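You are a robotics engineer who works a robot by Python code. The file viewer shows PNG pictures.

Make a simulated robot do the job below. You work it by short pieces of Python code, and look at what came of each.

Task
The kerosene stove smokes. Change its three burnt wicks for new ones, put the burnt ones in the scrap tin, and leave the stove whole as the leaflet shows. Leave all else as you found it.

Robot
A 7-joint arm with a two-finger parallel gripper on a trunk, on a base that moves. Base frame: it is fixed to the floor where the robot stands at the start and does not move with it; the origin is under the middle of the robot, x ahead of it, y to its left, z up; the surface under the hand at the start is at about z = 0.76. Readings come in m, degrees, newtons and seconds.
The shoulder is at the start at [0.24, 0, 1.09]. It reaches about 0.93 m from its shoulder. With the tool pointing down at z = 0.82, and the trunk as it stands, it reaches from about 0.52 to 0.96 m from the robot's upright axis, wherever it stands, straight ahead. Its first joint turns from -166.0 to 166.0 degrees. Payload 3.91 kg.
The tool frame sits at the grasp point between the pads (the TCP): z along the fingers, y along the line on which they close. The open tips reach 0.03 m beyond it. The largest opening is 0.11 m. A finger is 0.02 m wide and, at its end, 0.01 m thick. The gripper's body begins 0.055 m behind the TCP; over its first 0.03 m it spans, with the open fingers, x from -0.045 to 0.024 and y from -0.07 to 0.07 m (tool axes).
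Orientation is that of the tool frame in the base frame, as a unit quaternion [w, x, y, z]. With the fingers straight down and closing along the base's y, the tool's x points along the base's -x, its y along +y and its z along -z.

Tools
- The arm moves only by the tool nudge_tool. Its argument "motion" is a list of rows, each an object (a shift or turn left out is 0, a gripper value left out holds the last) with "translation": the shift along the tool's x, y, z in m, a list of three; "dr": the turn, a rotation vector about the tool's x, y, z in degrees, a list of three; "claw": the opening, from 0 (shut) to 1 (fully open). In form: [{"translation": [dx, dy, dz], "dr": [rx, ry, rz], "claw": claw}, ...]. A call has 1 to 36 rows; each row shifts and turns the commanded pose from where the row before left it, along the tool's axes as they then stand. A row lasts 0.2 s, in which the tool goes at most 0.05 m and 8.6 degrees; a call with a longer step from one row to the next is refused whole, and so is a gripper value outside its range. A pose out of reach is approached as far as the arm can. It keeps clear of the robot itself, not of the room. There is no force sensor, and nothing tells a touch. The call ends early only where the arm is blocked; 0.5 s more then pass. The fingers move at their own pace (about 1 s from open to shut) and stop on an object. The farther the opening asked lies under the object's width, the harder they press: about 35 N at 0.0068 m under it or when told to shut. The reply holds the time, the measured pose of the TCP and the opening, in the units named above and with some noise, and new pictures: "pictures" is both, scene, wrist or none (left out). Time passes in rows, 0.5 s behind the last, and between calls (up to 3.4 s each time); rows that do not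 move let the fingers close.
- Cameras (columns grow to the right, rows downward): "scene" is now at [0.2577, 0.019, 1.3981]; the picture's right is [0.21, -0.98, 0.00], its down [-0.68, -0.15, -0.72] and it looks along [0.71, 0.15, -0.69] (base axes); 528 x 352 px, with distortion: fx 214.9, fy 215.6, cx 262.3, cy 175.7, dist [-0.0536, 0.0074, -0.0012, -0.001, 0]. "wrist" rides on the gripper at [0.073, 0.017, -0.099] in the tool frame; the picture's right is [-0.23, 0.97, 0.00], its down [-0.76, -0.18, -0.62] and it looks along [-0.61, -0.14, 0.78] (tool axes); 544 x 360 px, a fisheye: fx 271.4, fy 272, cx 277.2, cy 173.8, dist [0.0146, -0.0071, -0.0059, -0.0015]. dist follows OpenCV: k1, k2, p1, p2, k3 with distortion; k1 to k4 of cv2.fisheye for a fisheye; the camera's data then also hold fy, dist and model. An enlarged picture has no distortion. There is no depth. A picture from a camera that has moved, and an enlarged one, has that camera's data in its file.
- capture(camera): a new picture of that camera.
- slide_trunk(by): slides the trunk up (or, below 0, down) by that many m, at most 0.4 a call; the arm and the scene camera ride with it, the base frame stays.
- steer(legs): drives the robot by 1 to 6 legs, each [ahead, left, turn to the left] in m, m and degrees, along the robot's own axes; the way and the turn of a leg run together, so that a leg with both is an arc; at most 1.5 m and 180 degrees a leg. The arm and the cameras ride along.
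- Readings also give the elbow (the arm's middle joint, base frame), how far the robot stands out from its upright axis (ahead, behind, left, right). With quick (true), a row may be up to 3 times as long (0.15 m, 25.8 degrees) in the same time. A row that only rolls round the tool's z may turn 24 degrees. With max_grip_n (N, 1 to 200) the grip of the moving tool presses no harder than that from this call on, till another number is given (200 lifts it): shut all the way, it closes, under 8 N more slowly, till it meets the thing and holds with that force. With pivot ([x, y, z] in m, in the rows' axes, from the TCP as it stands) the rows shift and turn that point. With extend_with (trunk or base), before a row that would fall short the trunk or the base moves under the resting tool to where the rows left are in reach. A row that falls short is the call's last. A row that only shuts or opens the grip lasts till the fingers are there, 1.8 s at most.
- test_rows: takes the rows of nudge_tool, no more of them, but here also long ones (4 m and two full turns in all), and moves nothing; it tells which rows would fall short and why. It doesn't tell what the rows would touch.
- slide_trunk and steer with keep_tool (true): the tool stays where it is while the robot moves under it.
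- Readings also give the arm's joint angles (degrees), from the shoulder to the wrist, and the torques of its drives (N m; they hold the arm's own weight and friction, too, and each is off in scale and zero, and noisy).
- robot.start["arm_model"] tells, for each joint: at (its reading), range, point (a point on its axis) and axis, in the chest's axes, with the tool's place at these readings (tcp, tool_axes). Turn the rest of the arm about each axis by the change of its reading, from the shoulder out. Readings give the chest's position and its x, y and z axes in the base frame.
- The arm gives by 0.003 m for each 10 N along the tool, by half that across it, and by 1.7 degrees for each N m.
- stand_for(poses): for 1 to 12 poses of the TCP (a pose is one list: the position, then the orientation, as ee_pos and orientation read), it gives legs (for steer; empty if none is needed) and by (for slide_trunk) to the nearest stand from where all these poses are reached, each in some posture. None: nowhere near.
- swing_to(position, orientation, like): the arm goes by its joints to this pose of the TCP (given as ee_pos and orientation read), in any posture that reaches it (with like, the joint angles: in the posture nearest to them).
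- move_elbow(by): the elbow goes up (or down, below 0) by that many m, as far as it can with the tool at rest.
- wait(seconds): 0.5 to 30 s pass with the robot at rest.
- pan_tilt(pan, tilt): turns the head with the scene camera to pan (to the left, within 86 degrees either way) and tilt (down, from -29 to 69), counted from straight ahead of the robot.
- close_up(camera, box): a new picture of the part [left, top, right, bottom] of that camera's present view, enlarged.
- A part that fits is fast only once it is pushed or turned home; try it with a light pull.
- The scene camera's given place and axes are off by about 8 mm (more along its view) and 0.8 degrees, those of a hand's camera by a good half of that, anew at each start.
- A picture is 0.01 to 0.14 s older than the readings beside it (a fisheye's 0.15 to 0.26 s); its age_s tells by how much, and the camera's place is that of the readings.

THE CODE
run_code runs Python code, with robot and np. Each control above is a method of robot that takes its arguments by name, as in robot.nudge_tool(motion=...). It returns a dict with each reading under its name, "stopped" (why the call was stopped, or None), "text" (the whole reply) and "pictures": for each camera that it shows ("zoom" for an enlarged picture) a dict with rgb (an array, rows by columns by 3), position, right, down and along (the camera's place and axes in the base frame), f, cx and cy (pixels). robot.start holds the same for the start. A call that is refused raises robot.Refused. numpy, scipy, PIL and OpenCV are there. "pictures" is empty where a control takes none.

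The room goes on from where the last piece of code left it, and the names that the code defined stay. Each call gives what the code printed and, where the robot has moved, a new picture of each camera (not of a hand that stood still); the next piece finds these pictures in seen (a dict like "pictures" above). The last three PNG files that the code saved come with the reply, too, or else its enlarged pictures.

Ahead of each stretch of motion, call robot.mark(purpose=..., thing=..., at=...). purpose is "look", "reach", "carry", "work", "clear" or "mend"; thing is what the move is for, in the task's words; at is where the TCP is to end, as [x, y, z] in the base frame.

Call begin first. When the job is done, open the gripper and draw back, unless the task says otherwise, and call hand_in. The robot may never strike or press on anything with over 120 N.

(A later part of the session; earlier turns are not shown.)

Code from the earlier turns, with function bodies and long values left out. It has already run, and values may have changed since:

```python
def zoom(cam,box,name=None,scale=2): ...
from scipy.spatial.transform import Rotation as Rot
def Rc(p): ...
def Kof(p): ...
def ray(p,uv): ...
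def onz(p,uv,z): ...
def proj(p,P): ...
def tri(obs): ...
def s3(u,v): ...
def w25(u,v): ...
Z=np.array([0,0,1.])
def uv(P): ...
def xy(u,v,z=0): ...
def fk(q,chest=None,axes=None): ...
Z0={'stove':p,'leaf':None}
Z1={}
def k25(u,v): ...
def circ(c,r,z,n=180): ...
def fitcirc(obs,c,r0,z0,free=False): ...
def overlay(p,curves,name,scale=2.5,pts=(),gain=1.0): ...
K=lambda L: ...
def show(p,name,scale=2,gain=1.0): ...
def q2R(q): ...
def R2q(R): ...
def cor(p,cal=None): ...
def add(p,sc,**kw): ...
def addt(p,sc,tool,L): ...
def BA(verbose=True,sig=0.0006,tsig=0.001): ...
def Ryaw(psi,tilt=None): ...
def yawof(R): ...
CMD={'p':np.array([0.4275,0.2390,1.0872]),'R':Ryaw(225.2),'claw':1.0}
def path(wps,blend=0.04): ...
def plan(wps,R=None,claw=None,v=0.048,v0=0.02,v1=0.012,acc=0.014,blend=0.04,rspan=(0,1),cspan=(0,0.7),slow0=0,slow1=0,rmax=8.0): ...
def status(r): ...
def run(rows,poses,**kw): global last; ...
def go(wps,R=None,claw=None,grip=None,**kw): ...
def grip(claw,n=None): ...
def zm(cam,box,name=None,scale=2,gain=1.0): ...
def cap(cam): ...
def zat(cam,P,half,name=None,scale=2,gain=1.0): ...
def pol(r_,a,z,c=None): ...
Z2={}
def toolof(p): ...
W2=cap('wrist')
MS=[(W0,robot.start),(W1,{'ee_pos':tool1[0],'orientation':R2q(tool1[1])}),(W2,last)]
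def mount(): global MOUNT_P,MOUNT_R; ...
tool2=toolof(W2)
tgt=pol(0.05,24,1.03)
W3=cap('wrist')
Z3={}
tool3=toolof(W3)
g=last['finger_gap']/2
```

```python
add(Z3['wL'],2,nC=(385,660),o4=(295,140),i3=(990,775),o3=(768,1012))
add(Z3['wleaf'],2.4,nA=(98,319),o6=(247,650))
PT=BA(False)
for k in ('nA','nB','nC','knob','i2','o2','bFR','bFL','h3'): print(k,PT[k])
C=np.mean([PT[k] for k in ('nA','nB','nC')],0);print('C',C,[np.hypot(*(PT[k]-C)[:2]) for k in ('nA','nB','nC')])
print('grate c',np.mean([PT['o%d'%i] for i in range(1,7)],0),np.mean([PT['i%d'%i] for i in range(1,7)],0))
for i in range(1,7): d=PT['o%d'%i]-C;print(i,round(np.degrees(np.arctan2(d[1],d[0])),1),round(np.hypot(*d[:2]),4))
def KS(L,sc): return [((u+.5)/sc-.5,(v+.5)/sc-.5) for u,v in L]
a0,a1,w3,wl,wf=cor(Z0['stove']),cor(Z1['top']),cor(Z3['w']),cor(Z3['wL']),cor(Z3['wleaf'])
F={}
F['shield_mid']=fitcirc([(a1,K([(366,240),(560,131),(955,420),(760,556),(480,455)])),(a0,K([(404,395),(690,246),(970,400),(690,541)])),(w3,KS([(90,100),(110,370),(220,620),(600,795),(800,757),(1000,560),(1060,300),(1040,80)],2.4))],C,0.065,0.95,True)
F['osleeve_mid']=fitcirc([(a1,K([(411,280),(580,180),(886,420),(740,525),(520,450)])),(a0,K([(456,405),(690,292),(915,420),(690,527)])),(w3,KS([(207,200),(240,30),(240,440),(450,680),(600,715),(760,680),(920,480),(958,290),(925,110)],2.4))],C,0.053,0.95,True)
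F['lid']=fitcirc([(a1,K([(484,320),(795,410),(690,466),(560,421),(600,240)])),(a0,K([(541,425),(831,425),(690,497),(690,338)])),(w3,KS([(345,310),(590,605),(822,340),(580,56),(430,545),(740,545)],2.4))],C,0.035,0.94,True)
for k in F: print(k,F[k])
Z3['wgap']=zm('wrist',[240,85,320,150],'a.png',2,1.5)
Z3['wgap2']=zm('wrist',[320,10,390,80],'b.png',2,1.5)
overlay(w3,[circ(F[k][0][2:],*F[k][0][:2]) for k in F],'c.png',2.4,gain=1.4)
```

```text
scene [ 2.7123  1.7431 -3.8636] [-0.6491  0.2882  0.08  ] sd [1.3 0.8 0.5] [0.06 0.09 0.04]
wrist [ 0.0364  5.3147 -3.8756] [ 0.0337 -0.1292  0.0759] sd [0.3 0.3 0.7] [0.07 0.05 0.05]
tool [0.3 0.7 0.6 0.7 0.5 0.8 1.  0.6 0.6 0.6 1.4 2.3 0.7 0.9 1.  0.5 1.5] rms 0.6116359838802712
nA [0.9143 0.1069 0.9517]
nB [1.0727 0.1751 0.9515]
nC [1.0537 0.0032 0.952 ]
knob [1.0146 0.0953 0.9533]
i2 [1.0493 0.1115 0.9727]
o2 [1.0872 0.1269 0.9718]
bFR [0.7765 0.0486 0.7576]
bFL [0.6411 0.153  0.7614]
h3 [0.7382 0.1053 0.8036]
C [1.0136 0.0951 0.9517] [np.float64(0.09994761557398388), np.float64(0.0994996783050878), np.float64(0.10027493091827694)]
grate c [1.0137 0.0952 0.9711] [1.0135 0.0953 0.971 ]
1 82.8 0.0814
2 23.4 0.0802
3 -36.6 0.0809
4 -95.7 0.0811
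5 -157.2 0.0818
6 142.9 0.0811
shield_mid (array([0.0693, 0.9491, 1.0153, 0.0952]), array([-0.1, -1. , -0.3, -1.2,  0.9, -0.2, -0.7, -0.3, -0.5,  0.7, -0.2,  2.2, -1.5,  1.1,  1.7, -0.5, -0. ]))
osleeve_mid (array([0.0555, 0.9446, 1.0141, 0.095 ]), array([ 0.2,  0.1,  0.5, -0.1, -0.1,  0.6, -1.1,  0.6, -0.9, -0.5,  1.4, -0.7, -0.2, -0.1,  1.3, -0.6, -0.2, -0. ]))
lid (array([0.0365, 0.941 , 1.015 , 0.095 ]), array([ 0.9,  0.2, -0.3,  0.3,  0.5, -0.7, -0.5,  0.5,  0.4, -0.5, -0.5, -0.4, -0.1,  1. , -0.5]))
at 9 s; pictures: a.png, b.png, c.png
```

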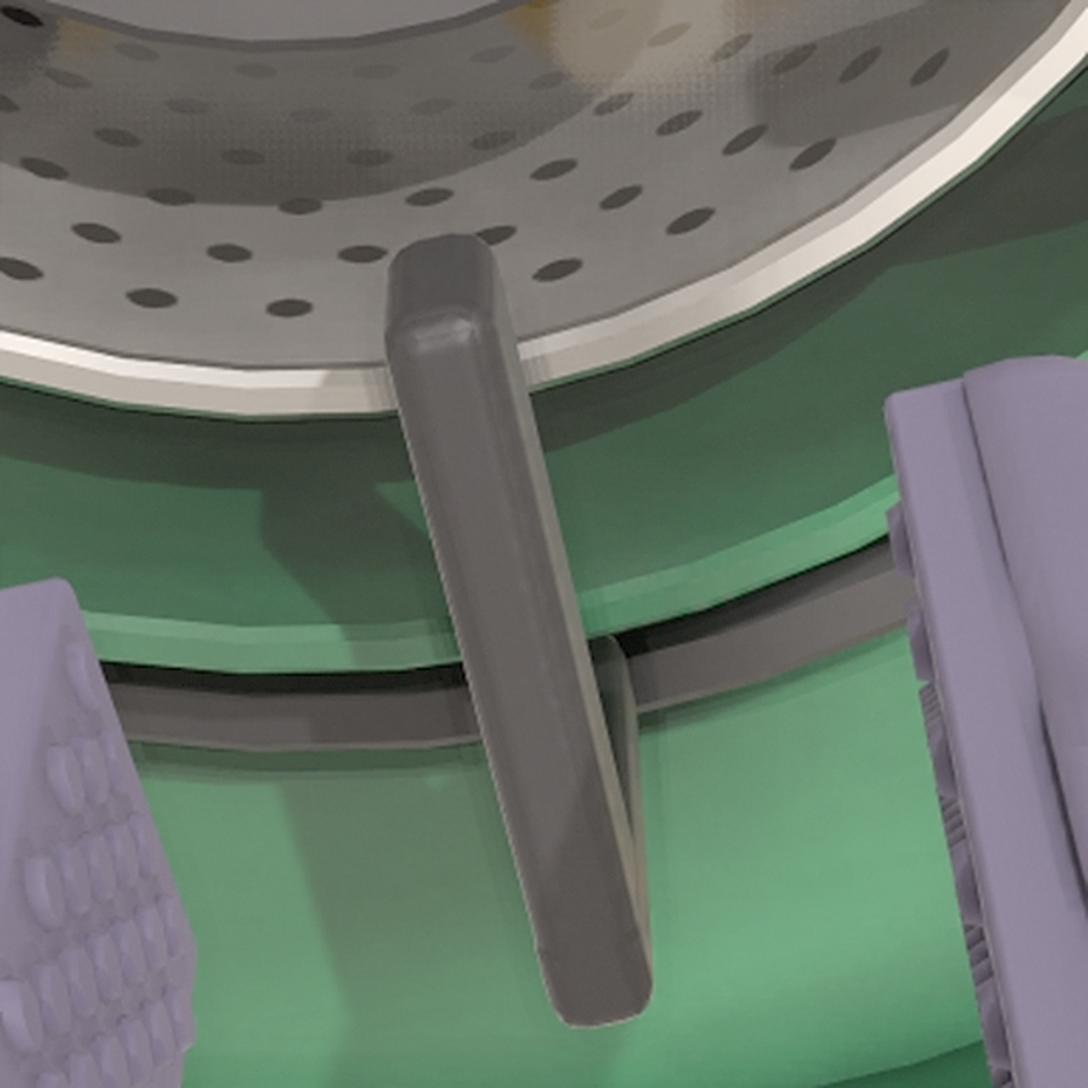

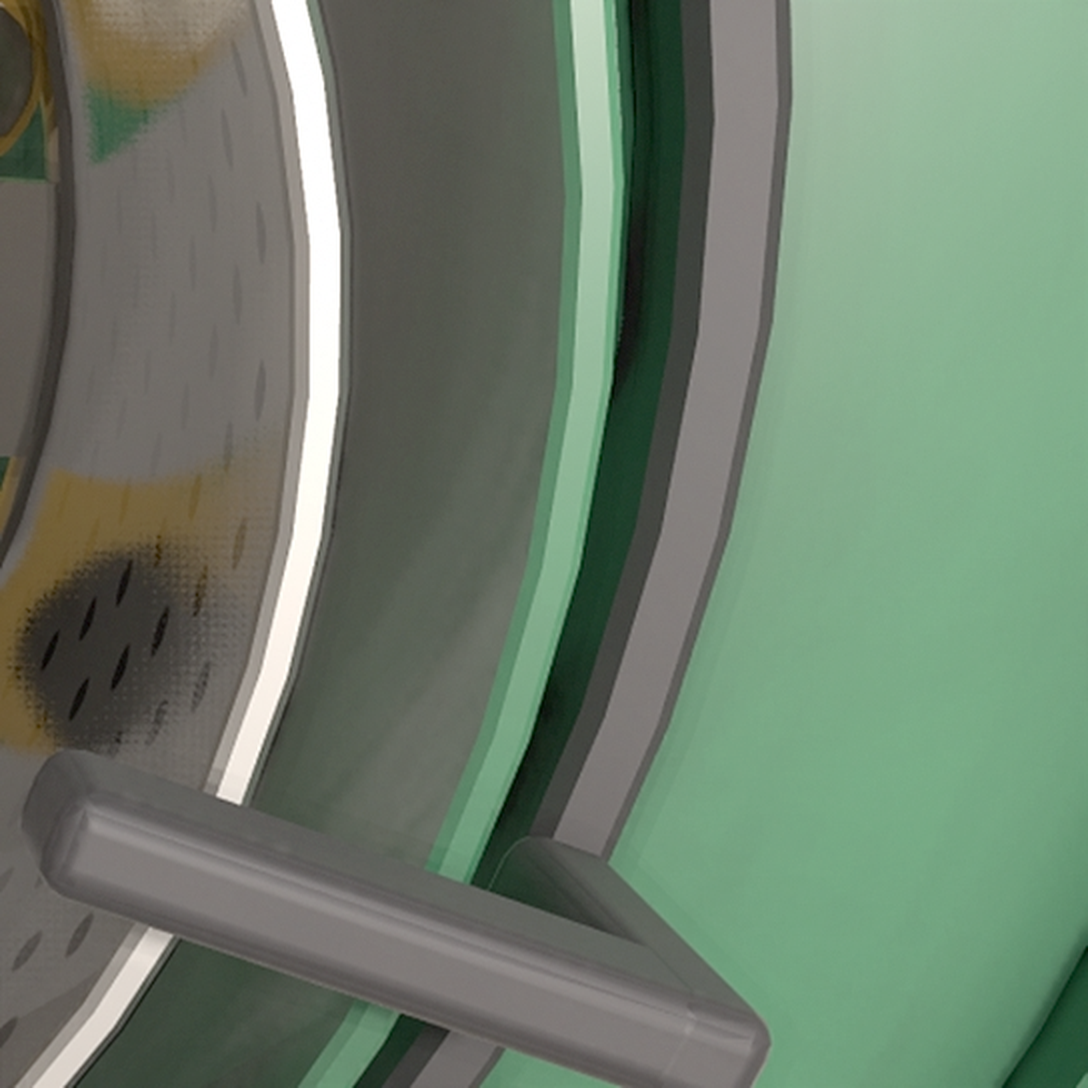

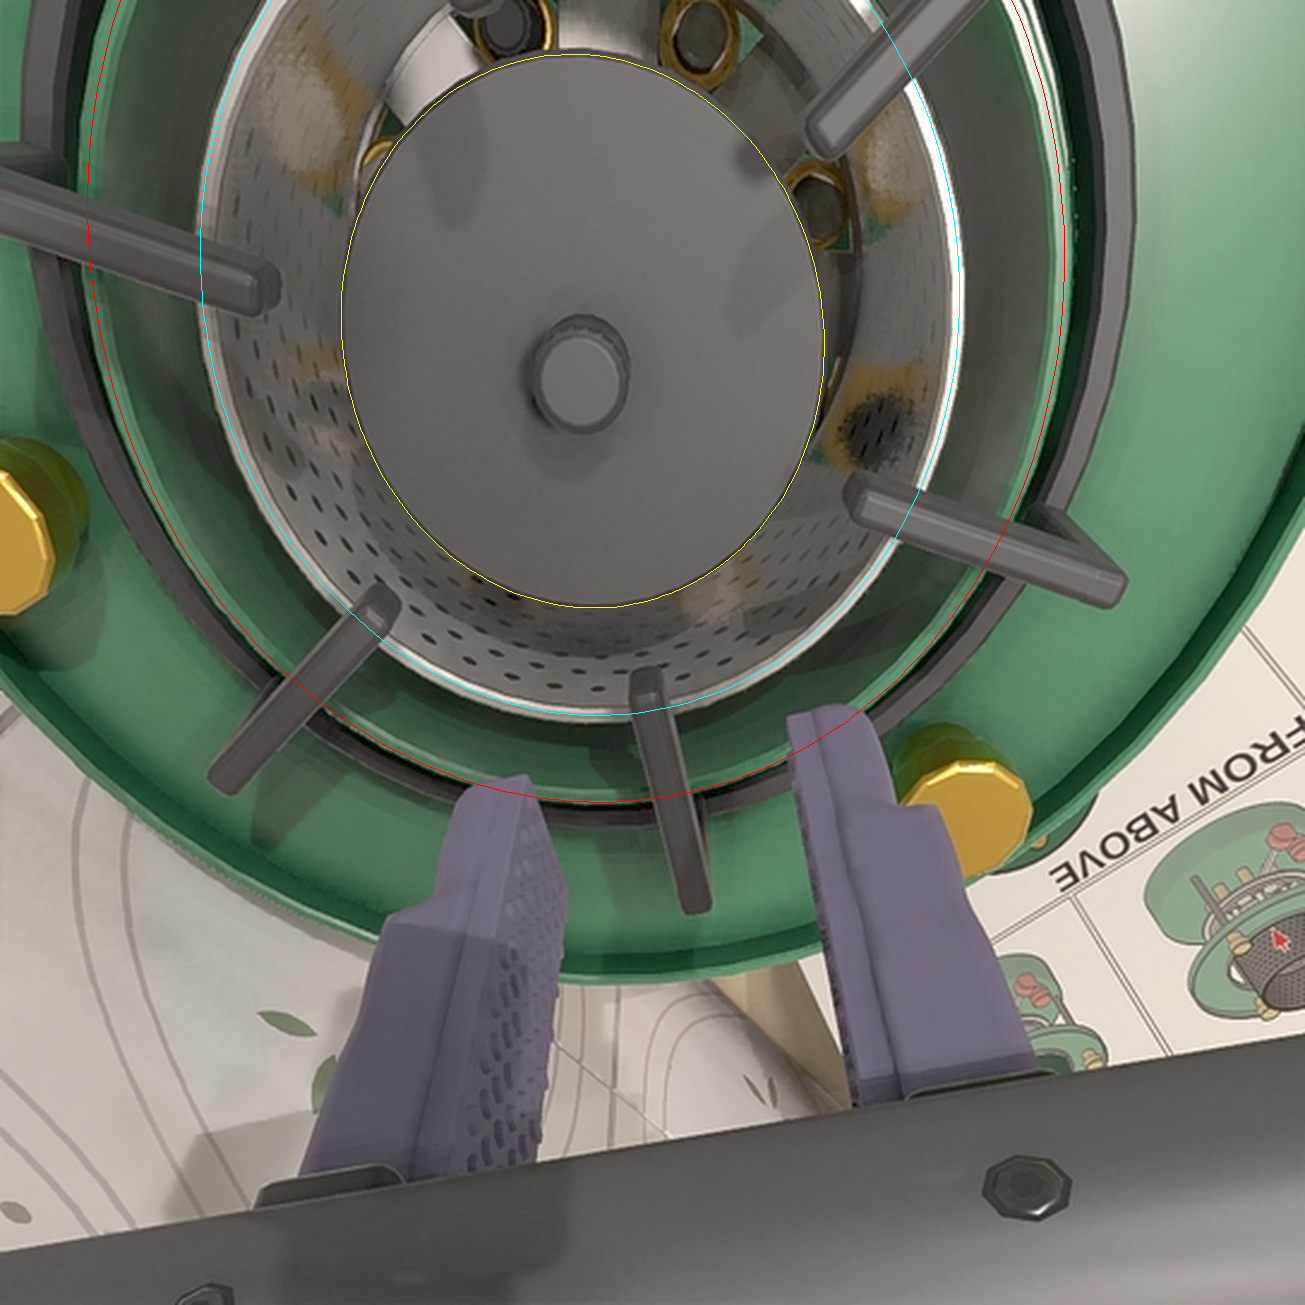

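```python
C=np.array([1.0137,0.0952,0.])
def bias():
    W=cap('wrist');p,R=toolof(W);MS.append((W,last));b=p-CMD['p']
    print('cam-tool',p,'bias mm',np.round(b*1000,1),'rot',np.round(np.degrees(Rot.from_matrix(R@CMD['R'].T).as_rotvec()),2));return b
MS.pop();b=bias()
G_grate=pol(0.05,23.2,0.985)
robot.mark(purpose='reach',thing='pan support of the stove',at=[float(x) for x in G_grate])
r=go([G_grate-b],Ryaw(203.1),0.18,v=0.02,v0=0.012,v1=0.008)
b=bias()
r=grip(0.0)
b=bias()
Z4={'w':zm('wrist',[150,0,400,220],'a.png',2,1.4),'s':zm('scene',[340,160,440,245],'b.png',2.5,1.4)}
```

```text
cam-tool [1.0551 0.116  1.0302] bias mm [-1.6 -0.3  0.2] rot [ 0.03  0.05 -0.  ]
t 10.2 pos [1.0612 0.1154 0.9862] err mm [-0.   0.2  1.4] rot err [-0.11 -0.02  0.44] yaw 203.5 gap 0.0196 stopped None
  q [64.2, 89.4, -85.2, 71.6, 88.0, -94.3, 29.1] tq [-0.03, 18.72, 8.07, 0.74, 0.05, -0.27, -0.05] elbow uv [0.3957 0.7252] 1.1635 chest z 1.1631
cam-tool [1.0611 0.1158 0.9841] bias mm [-0.1  0.6 -0.7] rot [ 0.01 -0.01  0.32]
t 11.0 pos [1.0612 0.1153 0.9862] err mm [-0.   0.1  1.4] rot err [ 0.02 -0.11 -0.03] yaw 203.1 gap 0.0054 stopped None
  q [64.2, 89.4, -85.2, 71.6, 87.9, -94.4, 29.4] tq [-0.57, 18.19, 7.61, 0.6, 0.02, -0.26, -0.09] elbow uv [0.3957 0.7252] 1.1635 chest z 1.1632
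cam-tool [1.0593 0.1156 0.9838] bias mm [-1.9  0.4 -1. ] rot [ 0.03  0.01 -0.05]
at 11 s; pictures: scene, wrist, a.png, b.png
```

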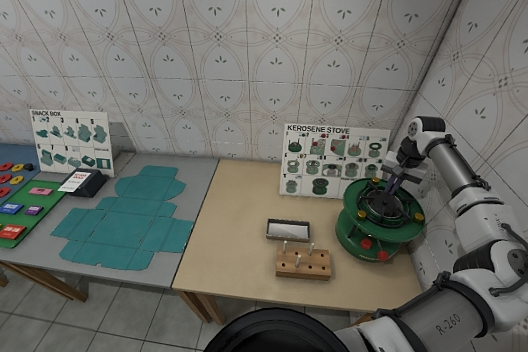

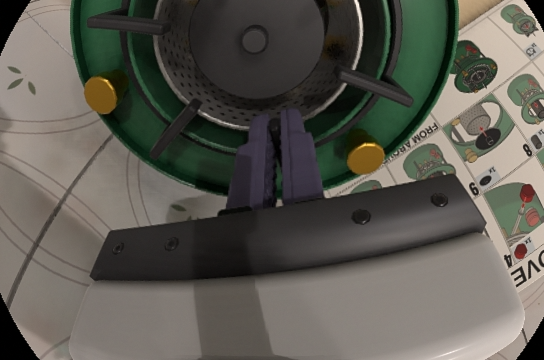

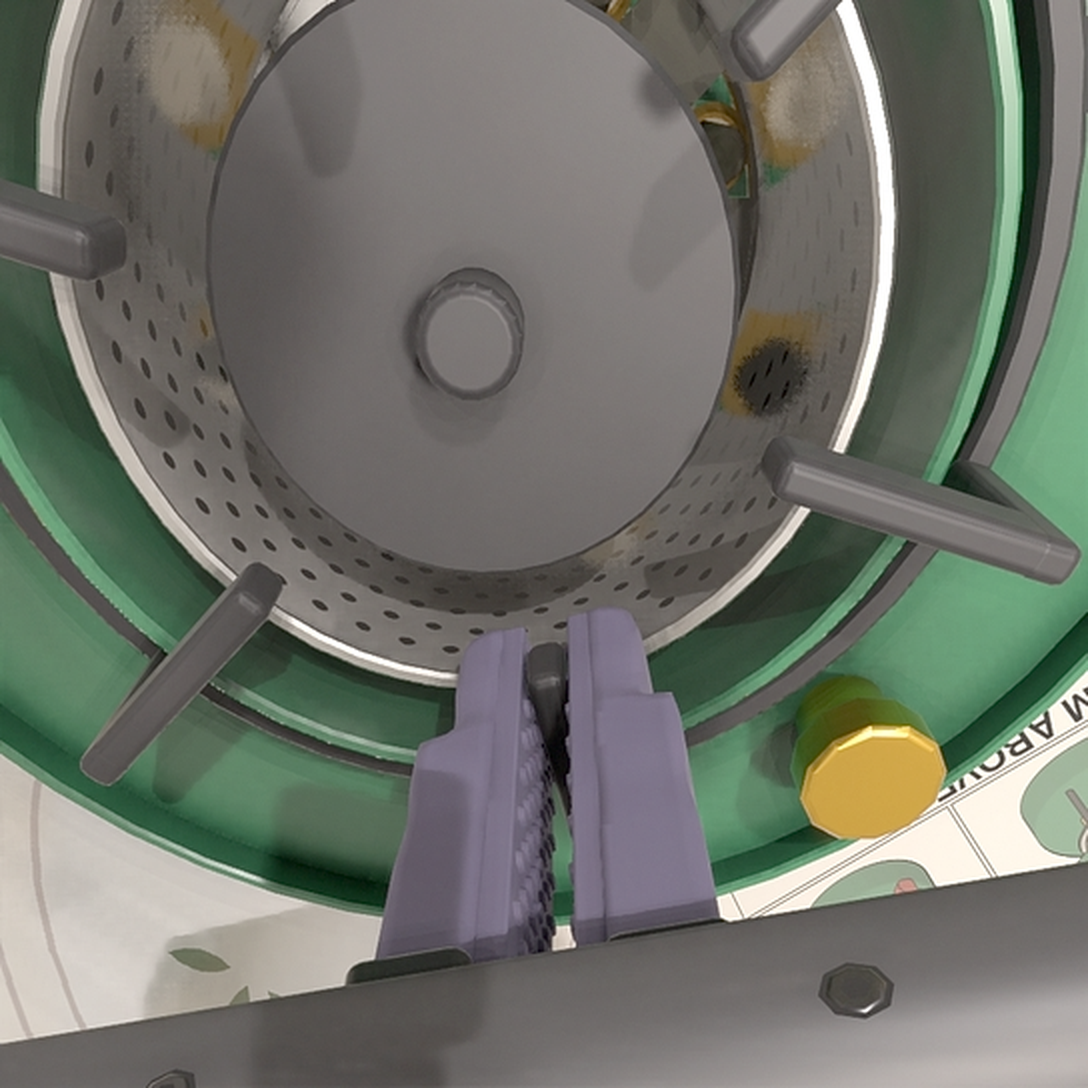

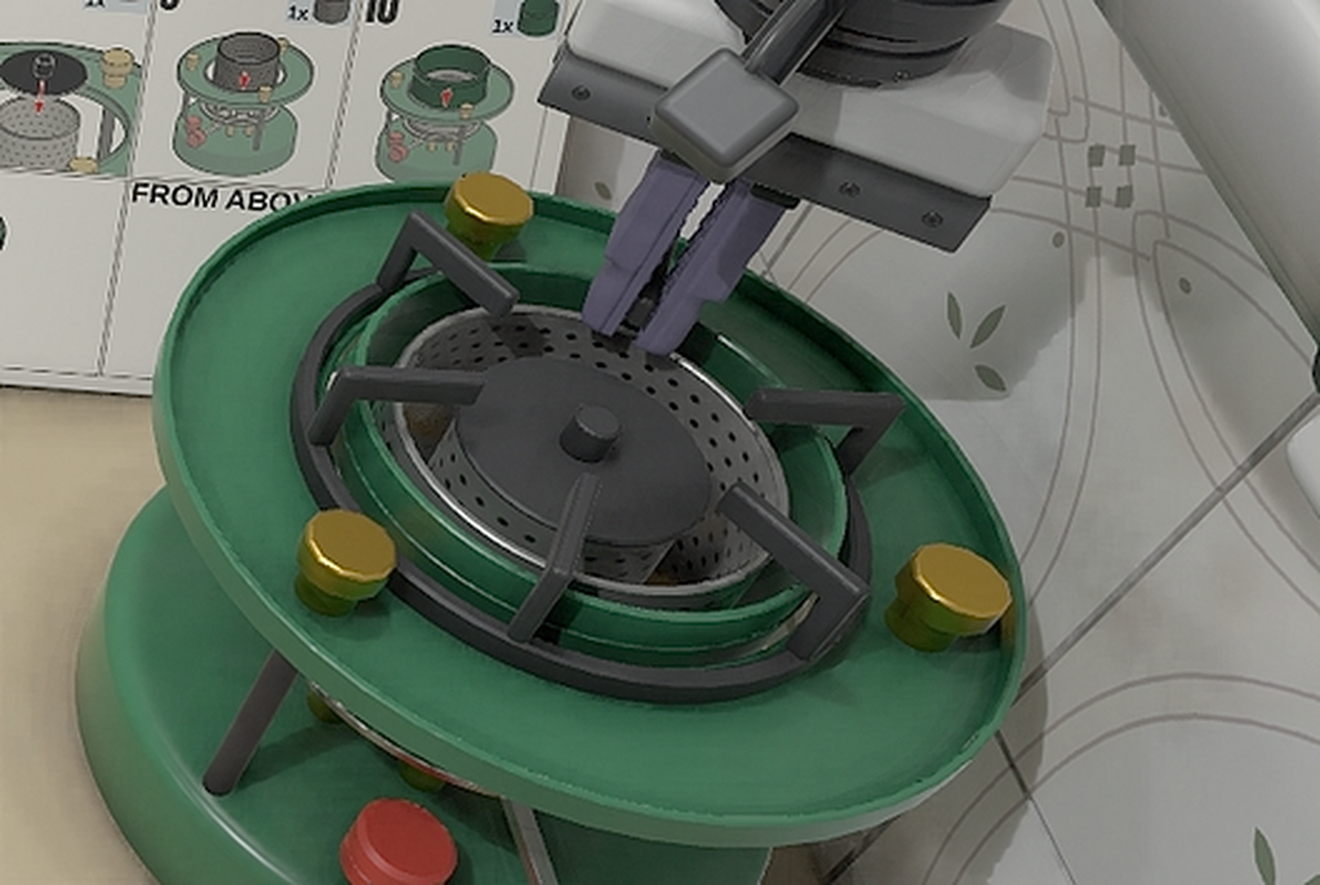

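```python
S4=cap('scene');s=cor(S4)
show(S4,'a.png',3)
lf=cor(Z3['s'])
print('leaf bottom',uv(onz(lf,K([(0,375),(155,386)]),0.76)))
sb=cor(Z2['sblock']);wt=cor(Z2['wtin'])
tinc=[]
for a_,b_ in [((218,262),(830,226)),((735,312),(88,668)),((727,113),(238,940)),((238,72),(926,585))]:
    X,e=tri([(sb,k25(*a_)),(wt,KS([b_],2)[0])]);tinc.append(X);print('tin',X,uv(X),np.round(e,4))
tinc=np.array(tinc)
print('block',uv(np.array([PT[k] for k in('tFL','tFR','tBR','tBL')])),'stove',uv(C))
a0,a1=cor(Z0['stove']),cor(Z1['top'])
print('plate rim',fitcirc([(a1,K([(127,270),(400,30),(1178,560),(900,806),(500,737),(1000,250)])),(a0,K([(183,440),(700,200),(1188,480),(640,738)]))],C,0.12,0.93))
print('ring bottom',fitcirc([(a1,K([(760,662),(520,596),(320,425)])),(a0,K([(690,659),(450,600),(930,605)])),(cor(Z4['w']),KS([(1082,100),(1040,330)],2))],C,0.08,0.93))
cur=[circ(C,0.083,z) for z in (0.922,0.926,0.930,0.934)]
overlay(cor(Z0['stove']),cur,'b.png',gain=1.6)
```

```text
leaf bottom [[0.8739 0.6047]
 [0.8749 0.6695]]
tin [0.692  0.2846 0.7866] [0.6566 0.3587] [0.0004 0.0004]
tin [0.8115 0.1861 0.7886] [0.6553 0.5135] [0.0006 0.0006]
tin [0.8541 0.2381 0.7929] [0.7226 0.5139] [0.0005 0.0005]
tin [0.7375 0.3412 0.7818] [0.7292 0.3584] [0.0007 0.0007]
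block [[0.5237 0.4022]
 [0.5261 0.5716]
 [0.6115 0.571 ]
 [0.6085 0.4006]] stove [0.7119 0.7279]
plate rim (array([0.1242, 0.9336]), array([-0.8,  0.1,  0.6, -1. ,  3.3,  0.2, -1.2,  0.1, -0.4, -1. ]))
ring bottom (array([0.0847, 0.93  ]), array([-0.9, -1.8, -1.2,  1.9,  0.9, -0.1,  0.8,  0.5]))
at 11 s; pictures: a.png, b.png
```

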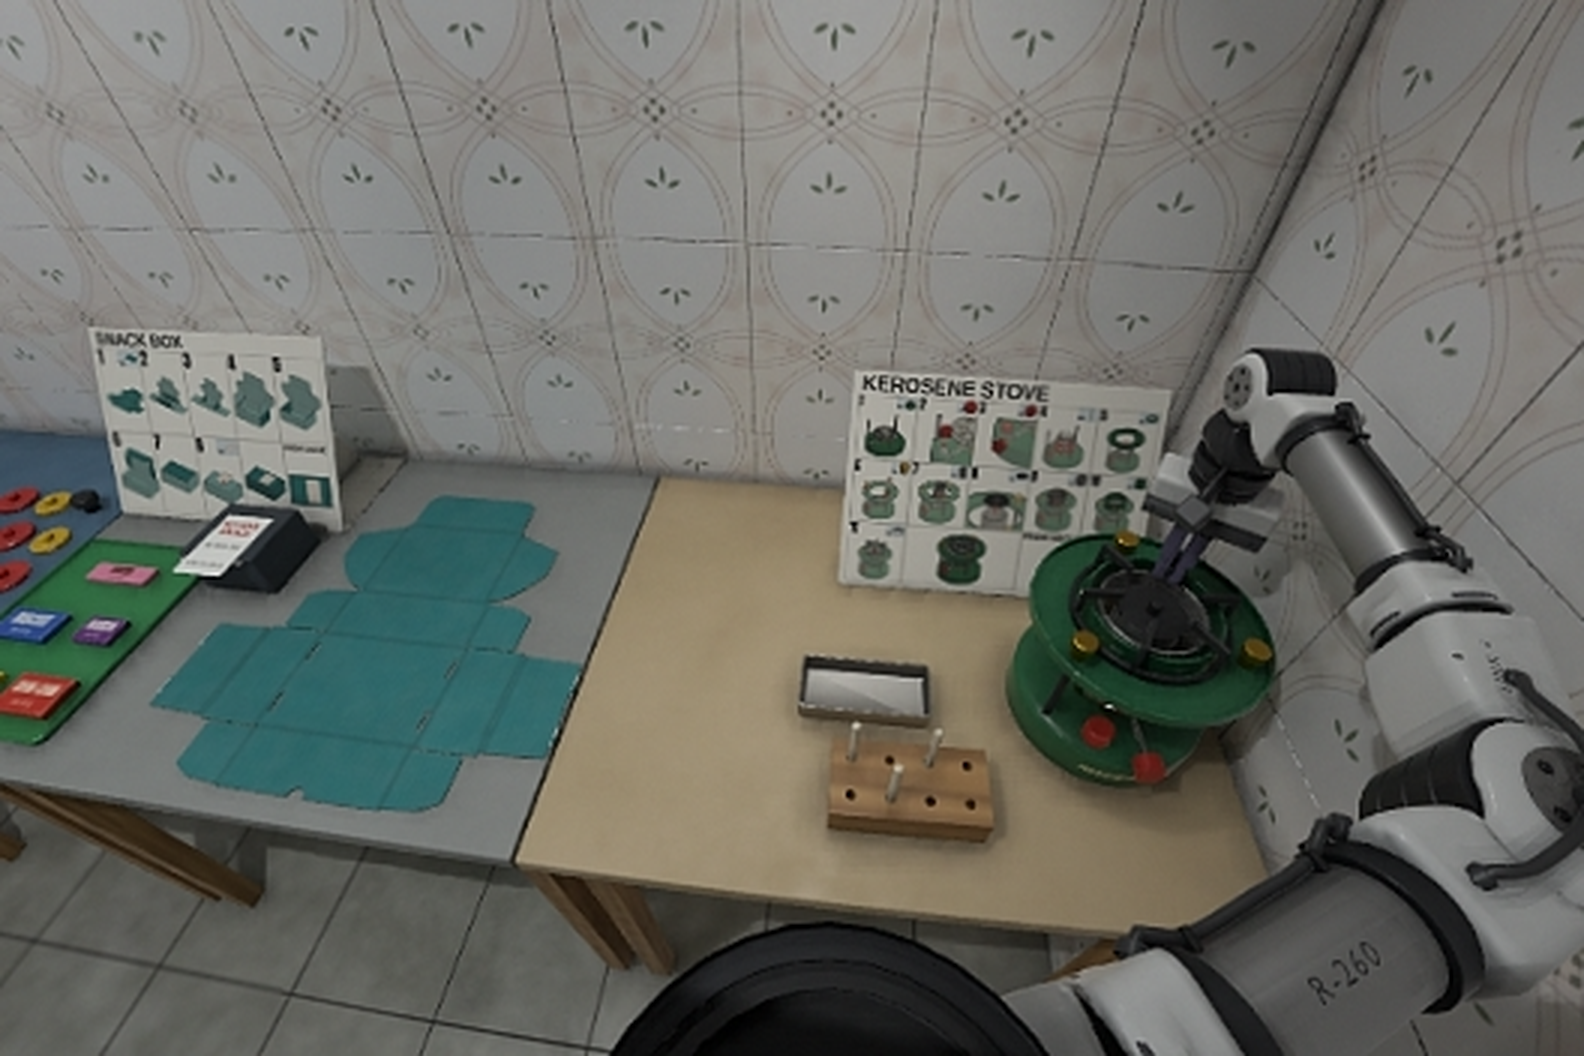

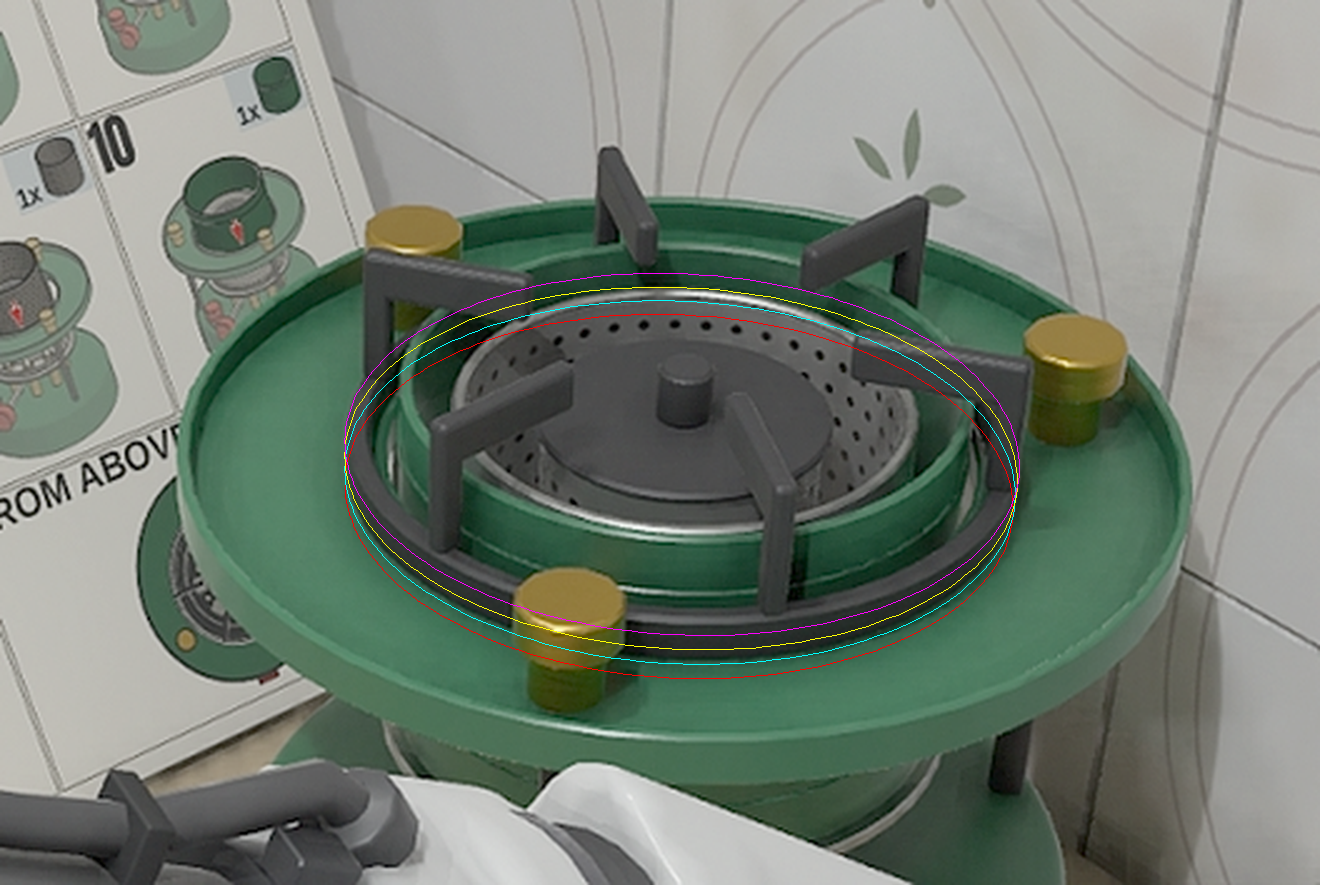

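```python
GR={'grate':dict(p=CMD['p'].copy(),R=CMD['R'].copy(),w=Z4['w'])}
PK={'grate':xy(0.74,0.175),'shield':xy(0.545,0.19),'osleeve':xy(0.845,0.31),'isleeve':xy(0.80,0.51),'lid':xy(0.79,0.41)}
off=CMD['p']-C;off[2]=0
PG=PK['grate']+off+Z*0.818
robot.mark(purpose='carry',thing='pan support of the stove',at=[float(x) for x in PG])
r=go([CMD['p']+Z*0.018],v=0.01,v0=0.006,v1=0.008)
b=bias()
Z5={'w':zm('wrist',[150,0,400,220],'a.png',2,1.4),'s':zm('scene',[340,160,440,245],'b.png',2.5,1.4)}
```

```text
t 11.8 pos [1.0621 0.1166 1.0028] err mm [ 0.9  1.4 -0. ] rot err [ 0.18 -0.31  0.08] yaw 203.2 gap 0.0054 stopped None
  q [63.9, 90.5, -83.9, 71.1, 88.3, -95.6, 29.2] tq [-0.67, 19.91, 8.88, 0.12, 0.11, -0.34, -0.11] elbow uv [0.3994 0.7227] 1.1716 chest z 1.1631
cam-tool [1.0618 0.117  1.0025] bias mm [ 0.6  1.8 -0.3] rot [ 0.12 -0.2   0.13]
at 12 s; pictures: scene, wrist, a.png, b.png
```

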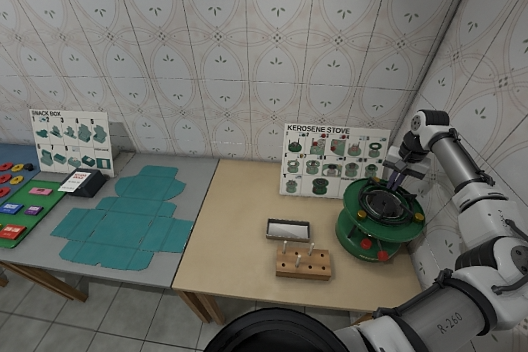

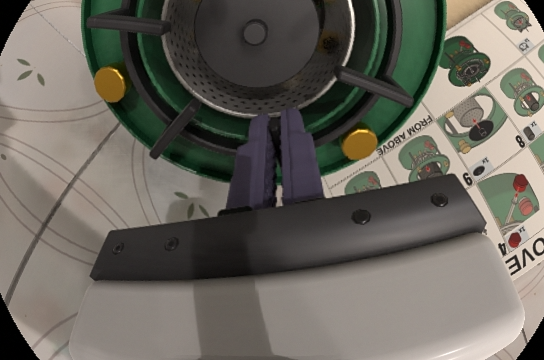

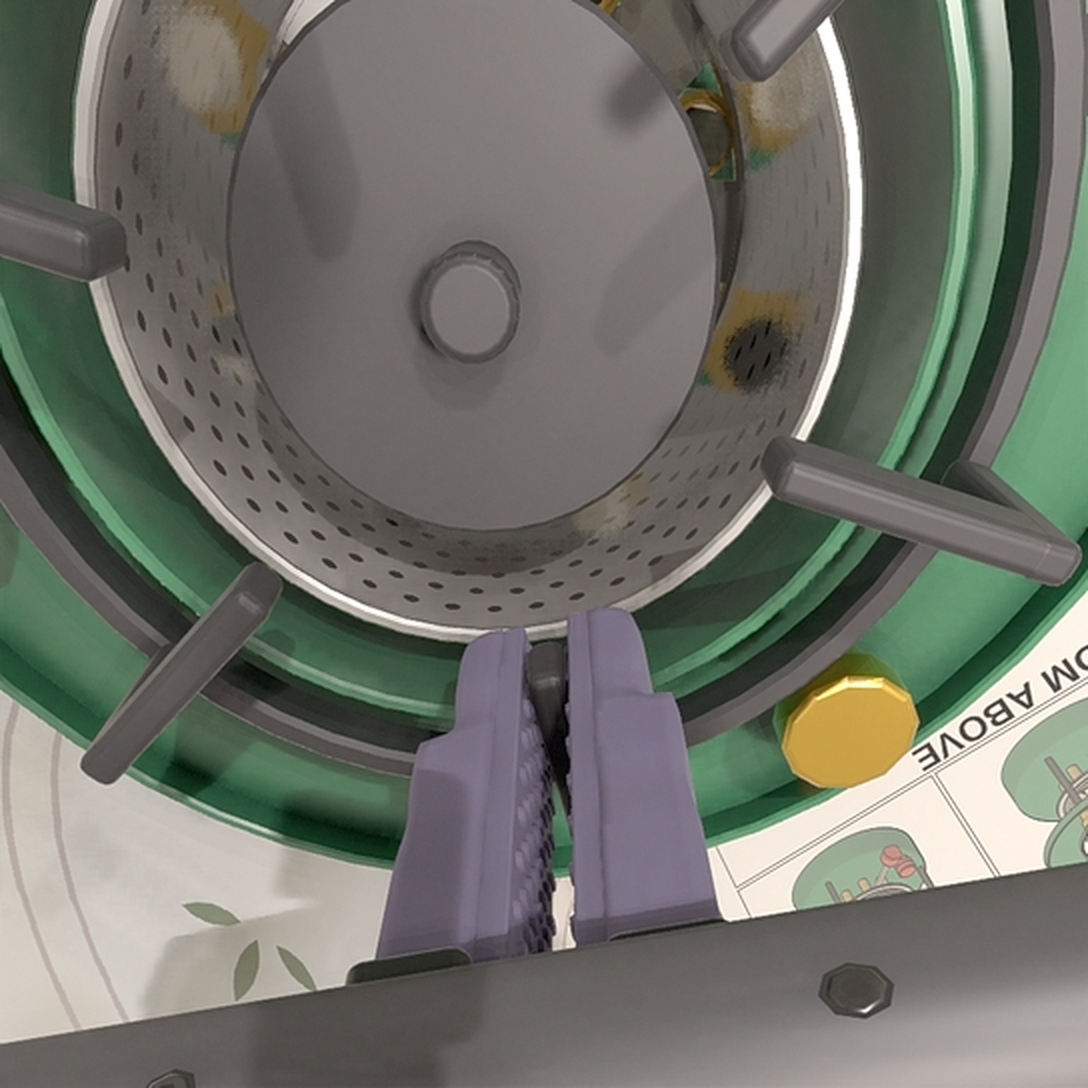

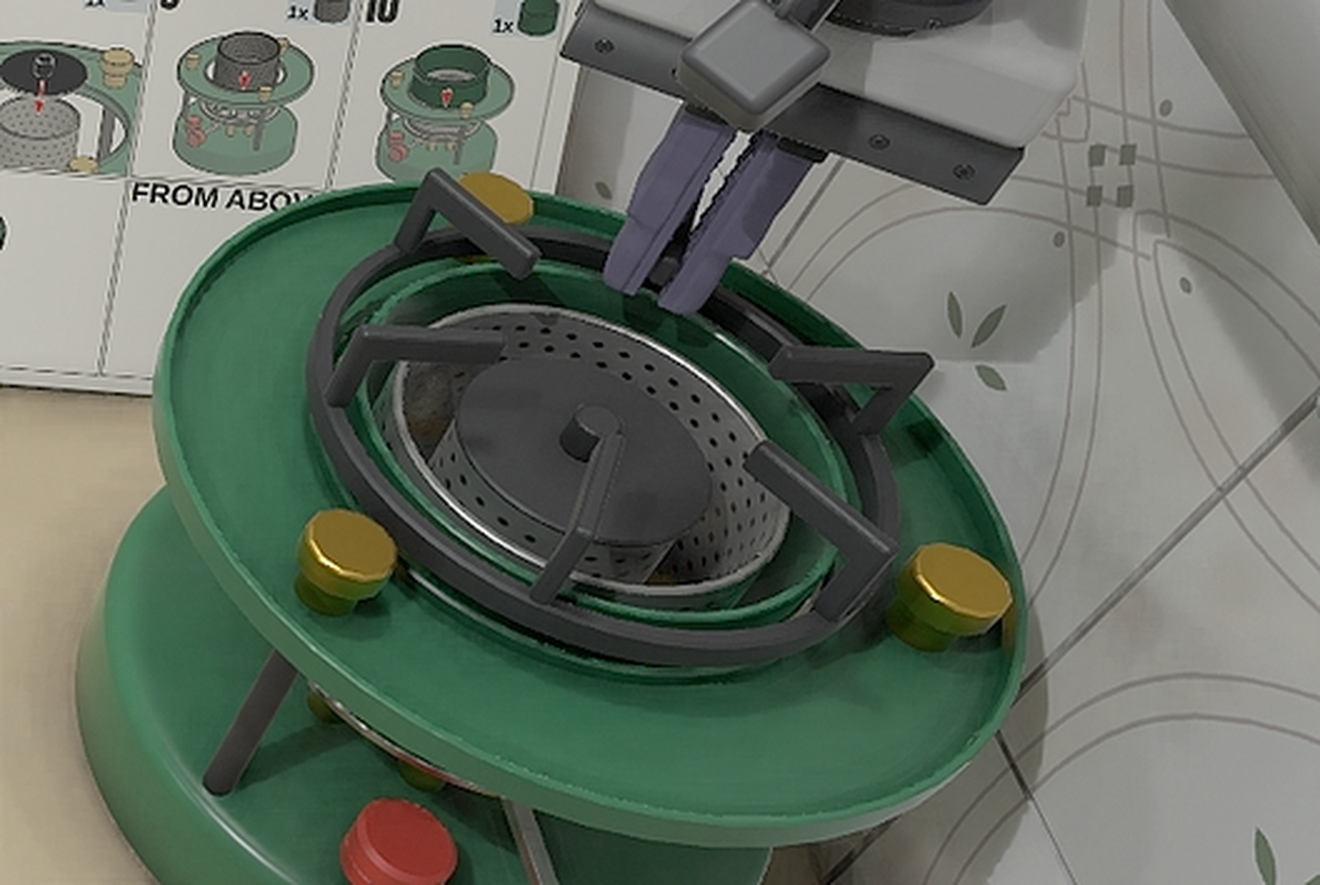

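```python
add(Z4['w'],2,knob=(470,341),nB=(872,782));add(Z5['w'],2,knob=(470,309),nB=(850,732))
p0=CMD['p'].copy()
def at(P,z): return np.array([P[0],P[1],z])
wps=[at(p0,1.055),at(p0+(PG-p0)*0.45,1.045),at(PG,0.90),at(PG,0.828)]
r=go(wps,blend=[0.035,0.1,0.05],v0=0.015,v1=0.01)
b=bias()
Z6={'w':zm('wrist',[130,0,430,240],'a.png',2,1.2),'s':zat('scene',PK['grate']+Z*0.8,45,'b.png',2.5,1.2)}
```

```text
t 15.7 pos [0.6499 0.4856 0.8285] err mm [0.7 0.6 0.5] rot err [0.09 0.14 0.08] yaw 203.2 gap 0.0054 stopped None
  q [15.2, 78.5, -96.2, 80.2, 79.7, -81.9, 88.4] tq [-0.5, 18.04, 9.32, 1.53, 0.23, -0.24, 0.0] elbow uv [0.5807 0.4921] 1.0886 chest z 1.1658
cam-tool [0.6514 0.4857 0.8296] bias mm [2.1 0.8 1.6] rot [0.01 0.19 0.08]
at 16 s; pictures: scene, wrist, a.png, b.png
```

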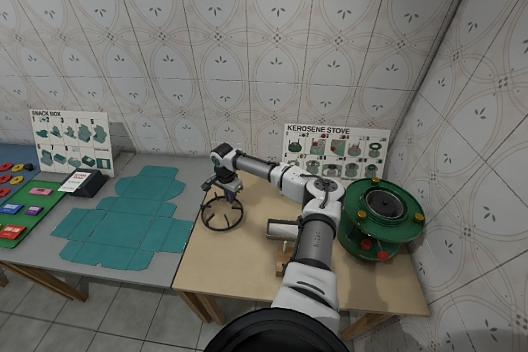

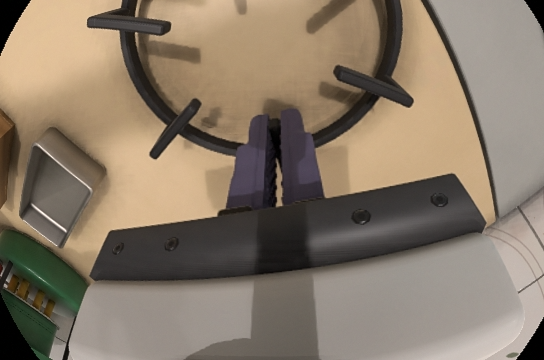

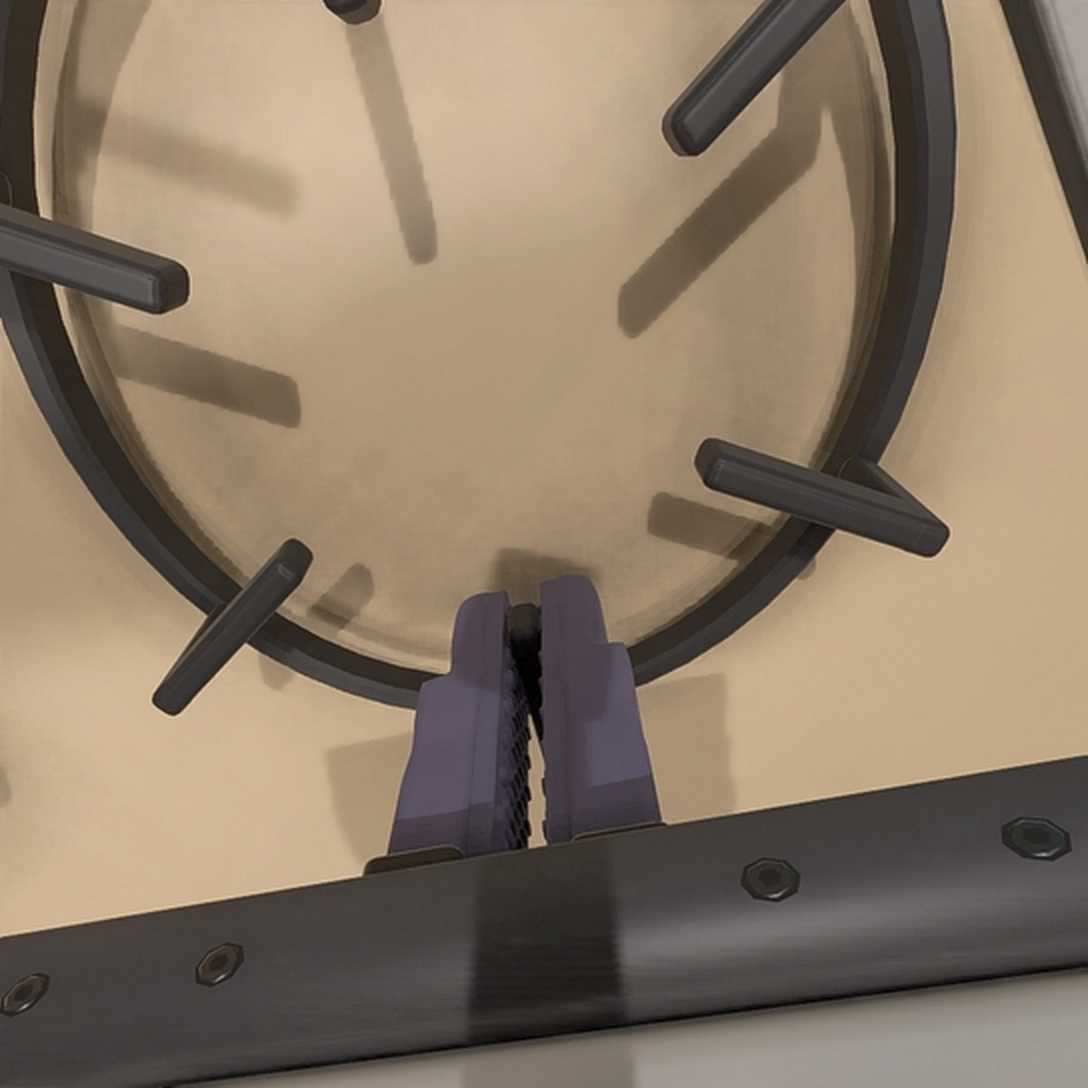

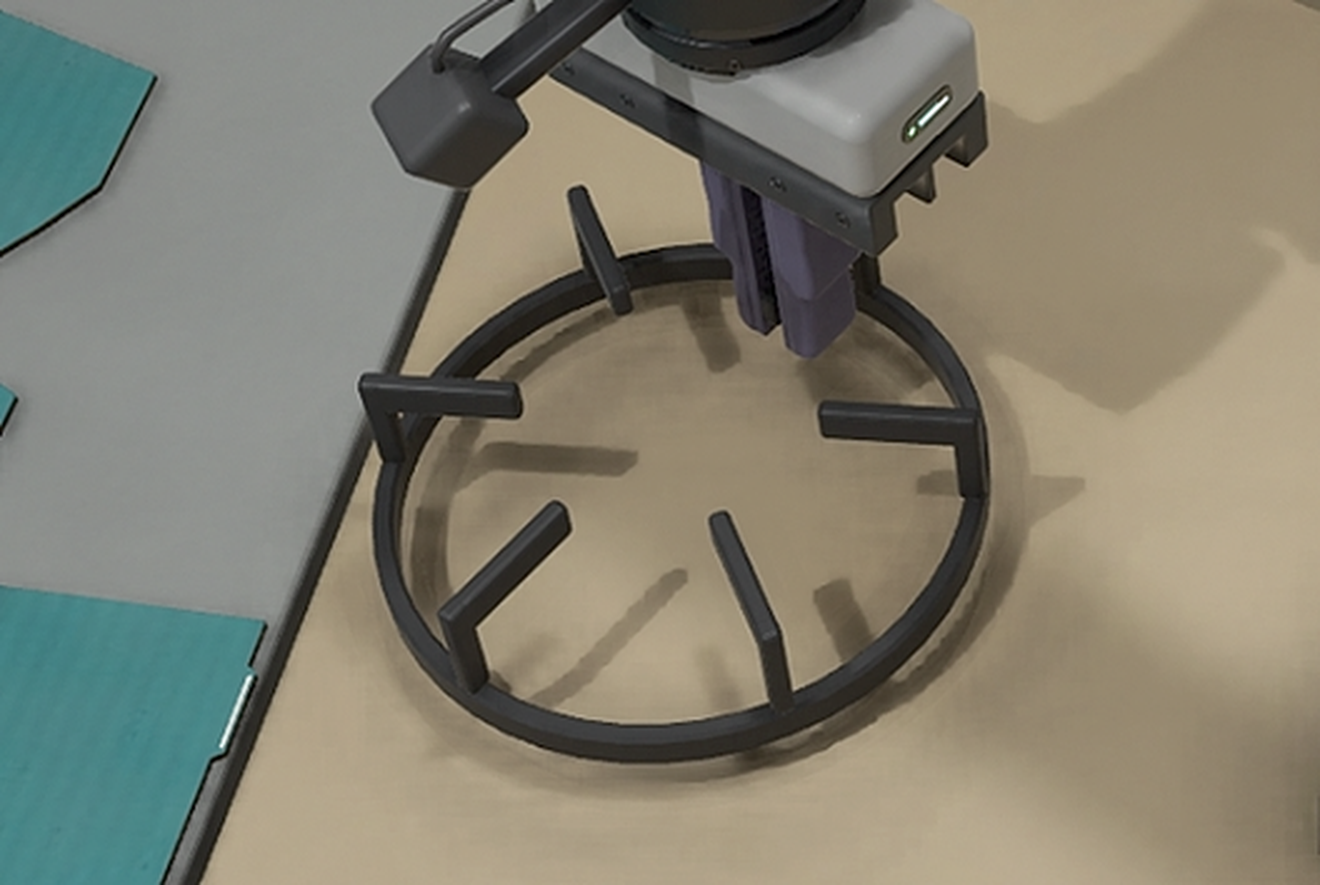

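```python
r=go([at(PG,0.8165)],v=0.005,v0=0.005,v1=0.004)
b=bias()
Z7={'wside':zm('wrist',[0,215,110,345],'a.png',2,1.4),'s':zat('scene',PK['grate']+Z*0.8,45,'b.png',2.5,1.2),'st':zm('scene',[340,175,430,245],'c.png',2.5,1.4)}
```

```text
t 16.7 pos [0.6498 0.4857 0.818 ] err mm [0.6 0.7 1.5] rot err [ 0.09  0.14 -0.03] yaw 203.1 gap 0.0054 stopped None
  q [15.0, 77.5, -96.7, 79.5, 78.9, -81.2, 88.2] tq [-0.15, 18.31, 9.2, 2.24, 0.17, -0.15, -0.03] elbow uv [0.5822 0.495 ] 1.0842 chest z 1.1658
cam-tool [0.6498 0.4864 0.8169] bias mm [0.5 1.4 0.4] rot [0.11 0.06 0.07]
at 17 s; pictures: scene, wrist, a.png, b.png, c.png
```

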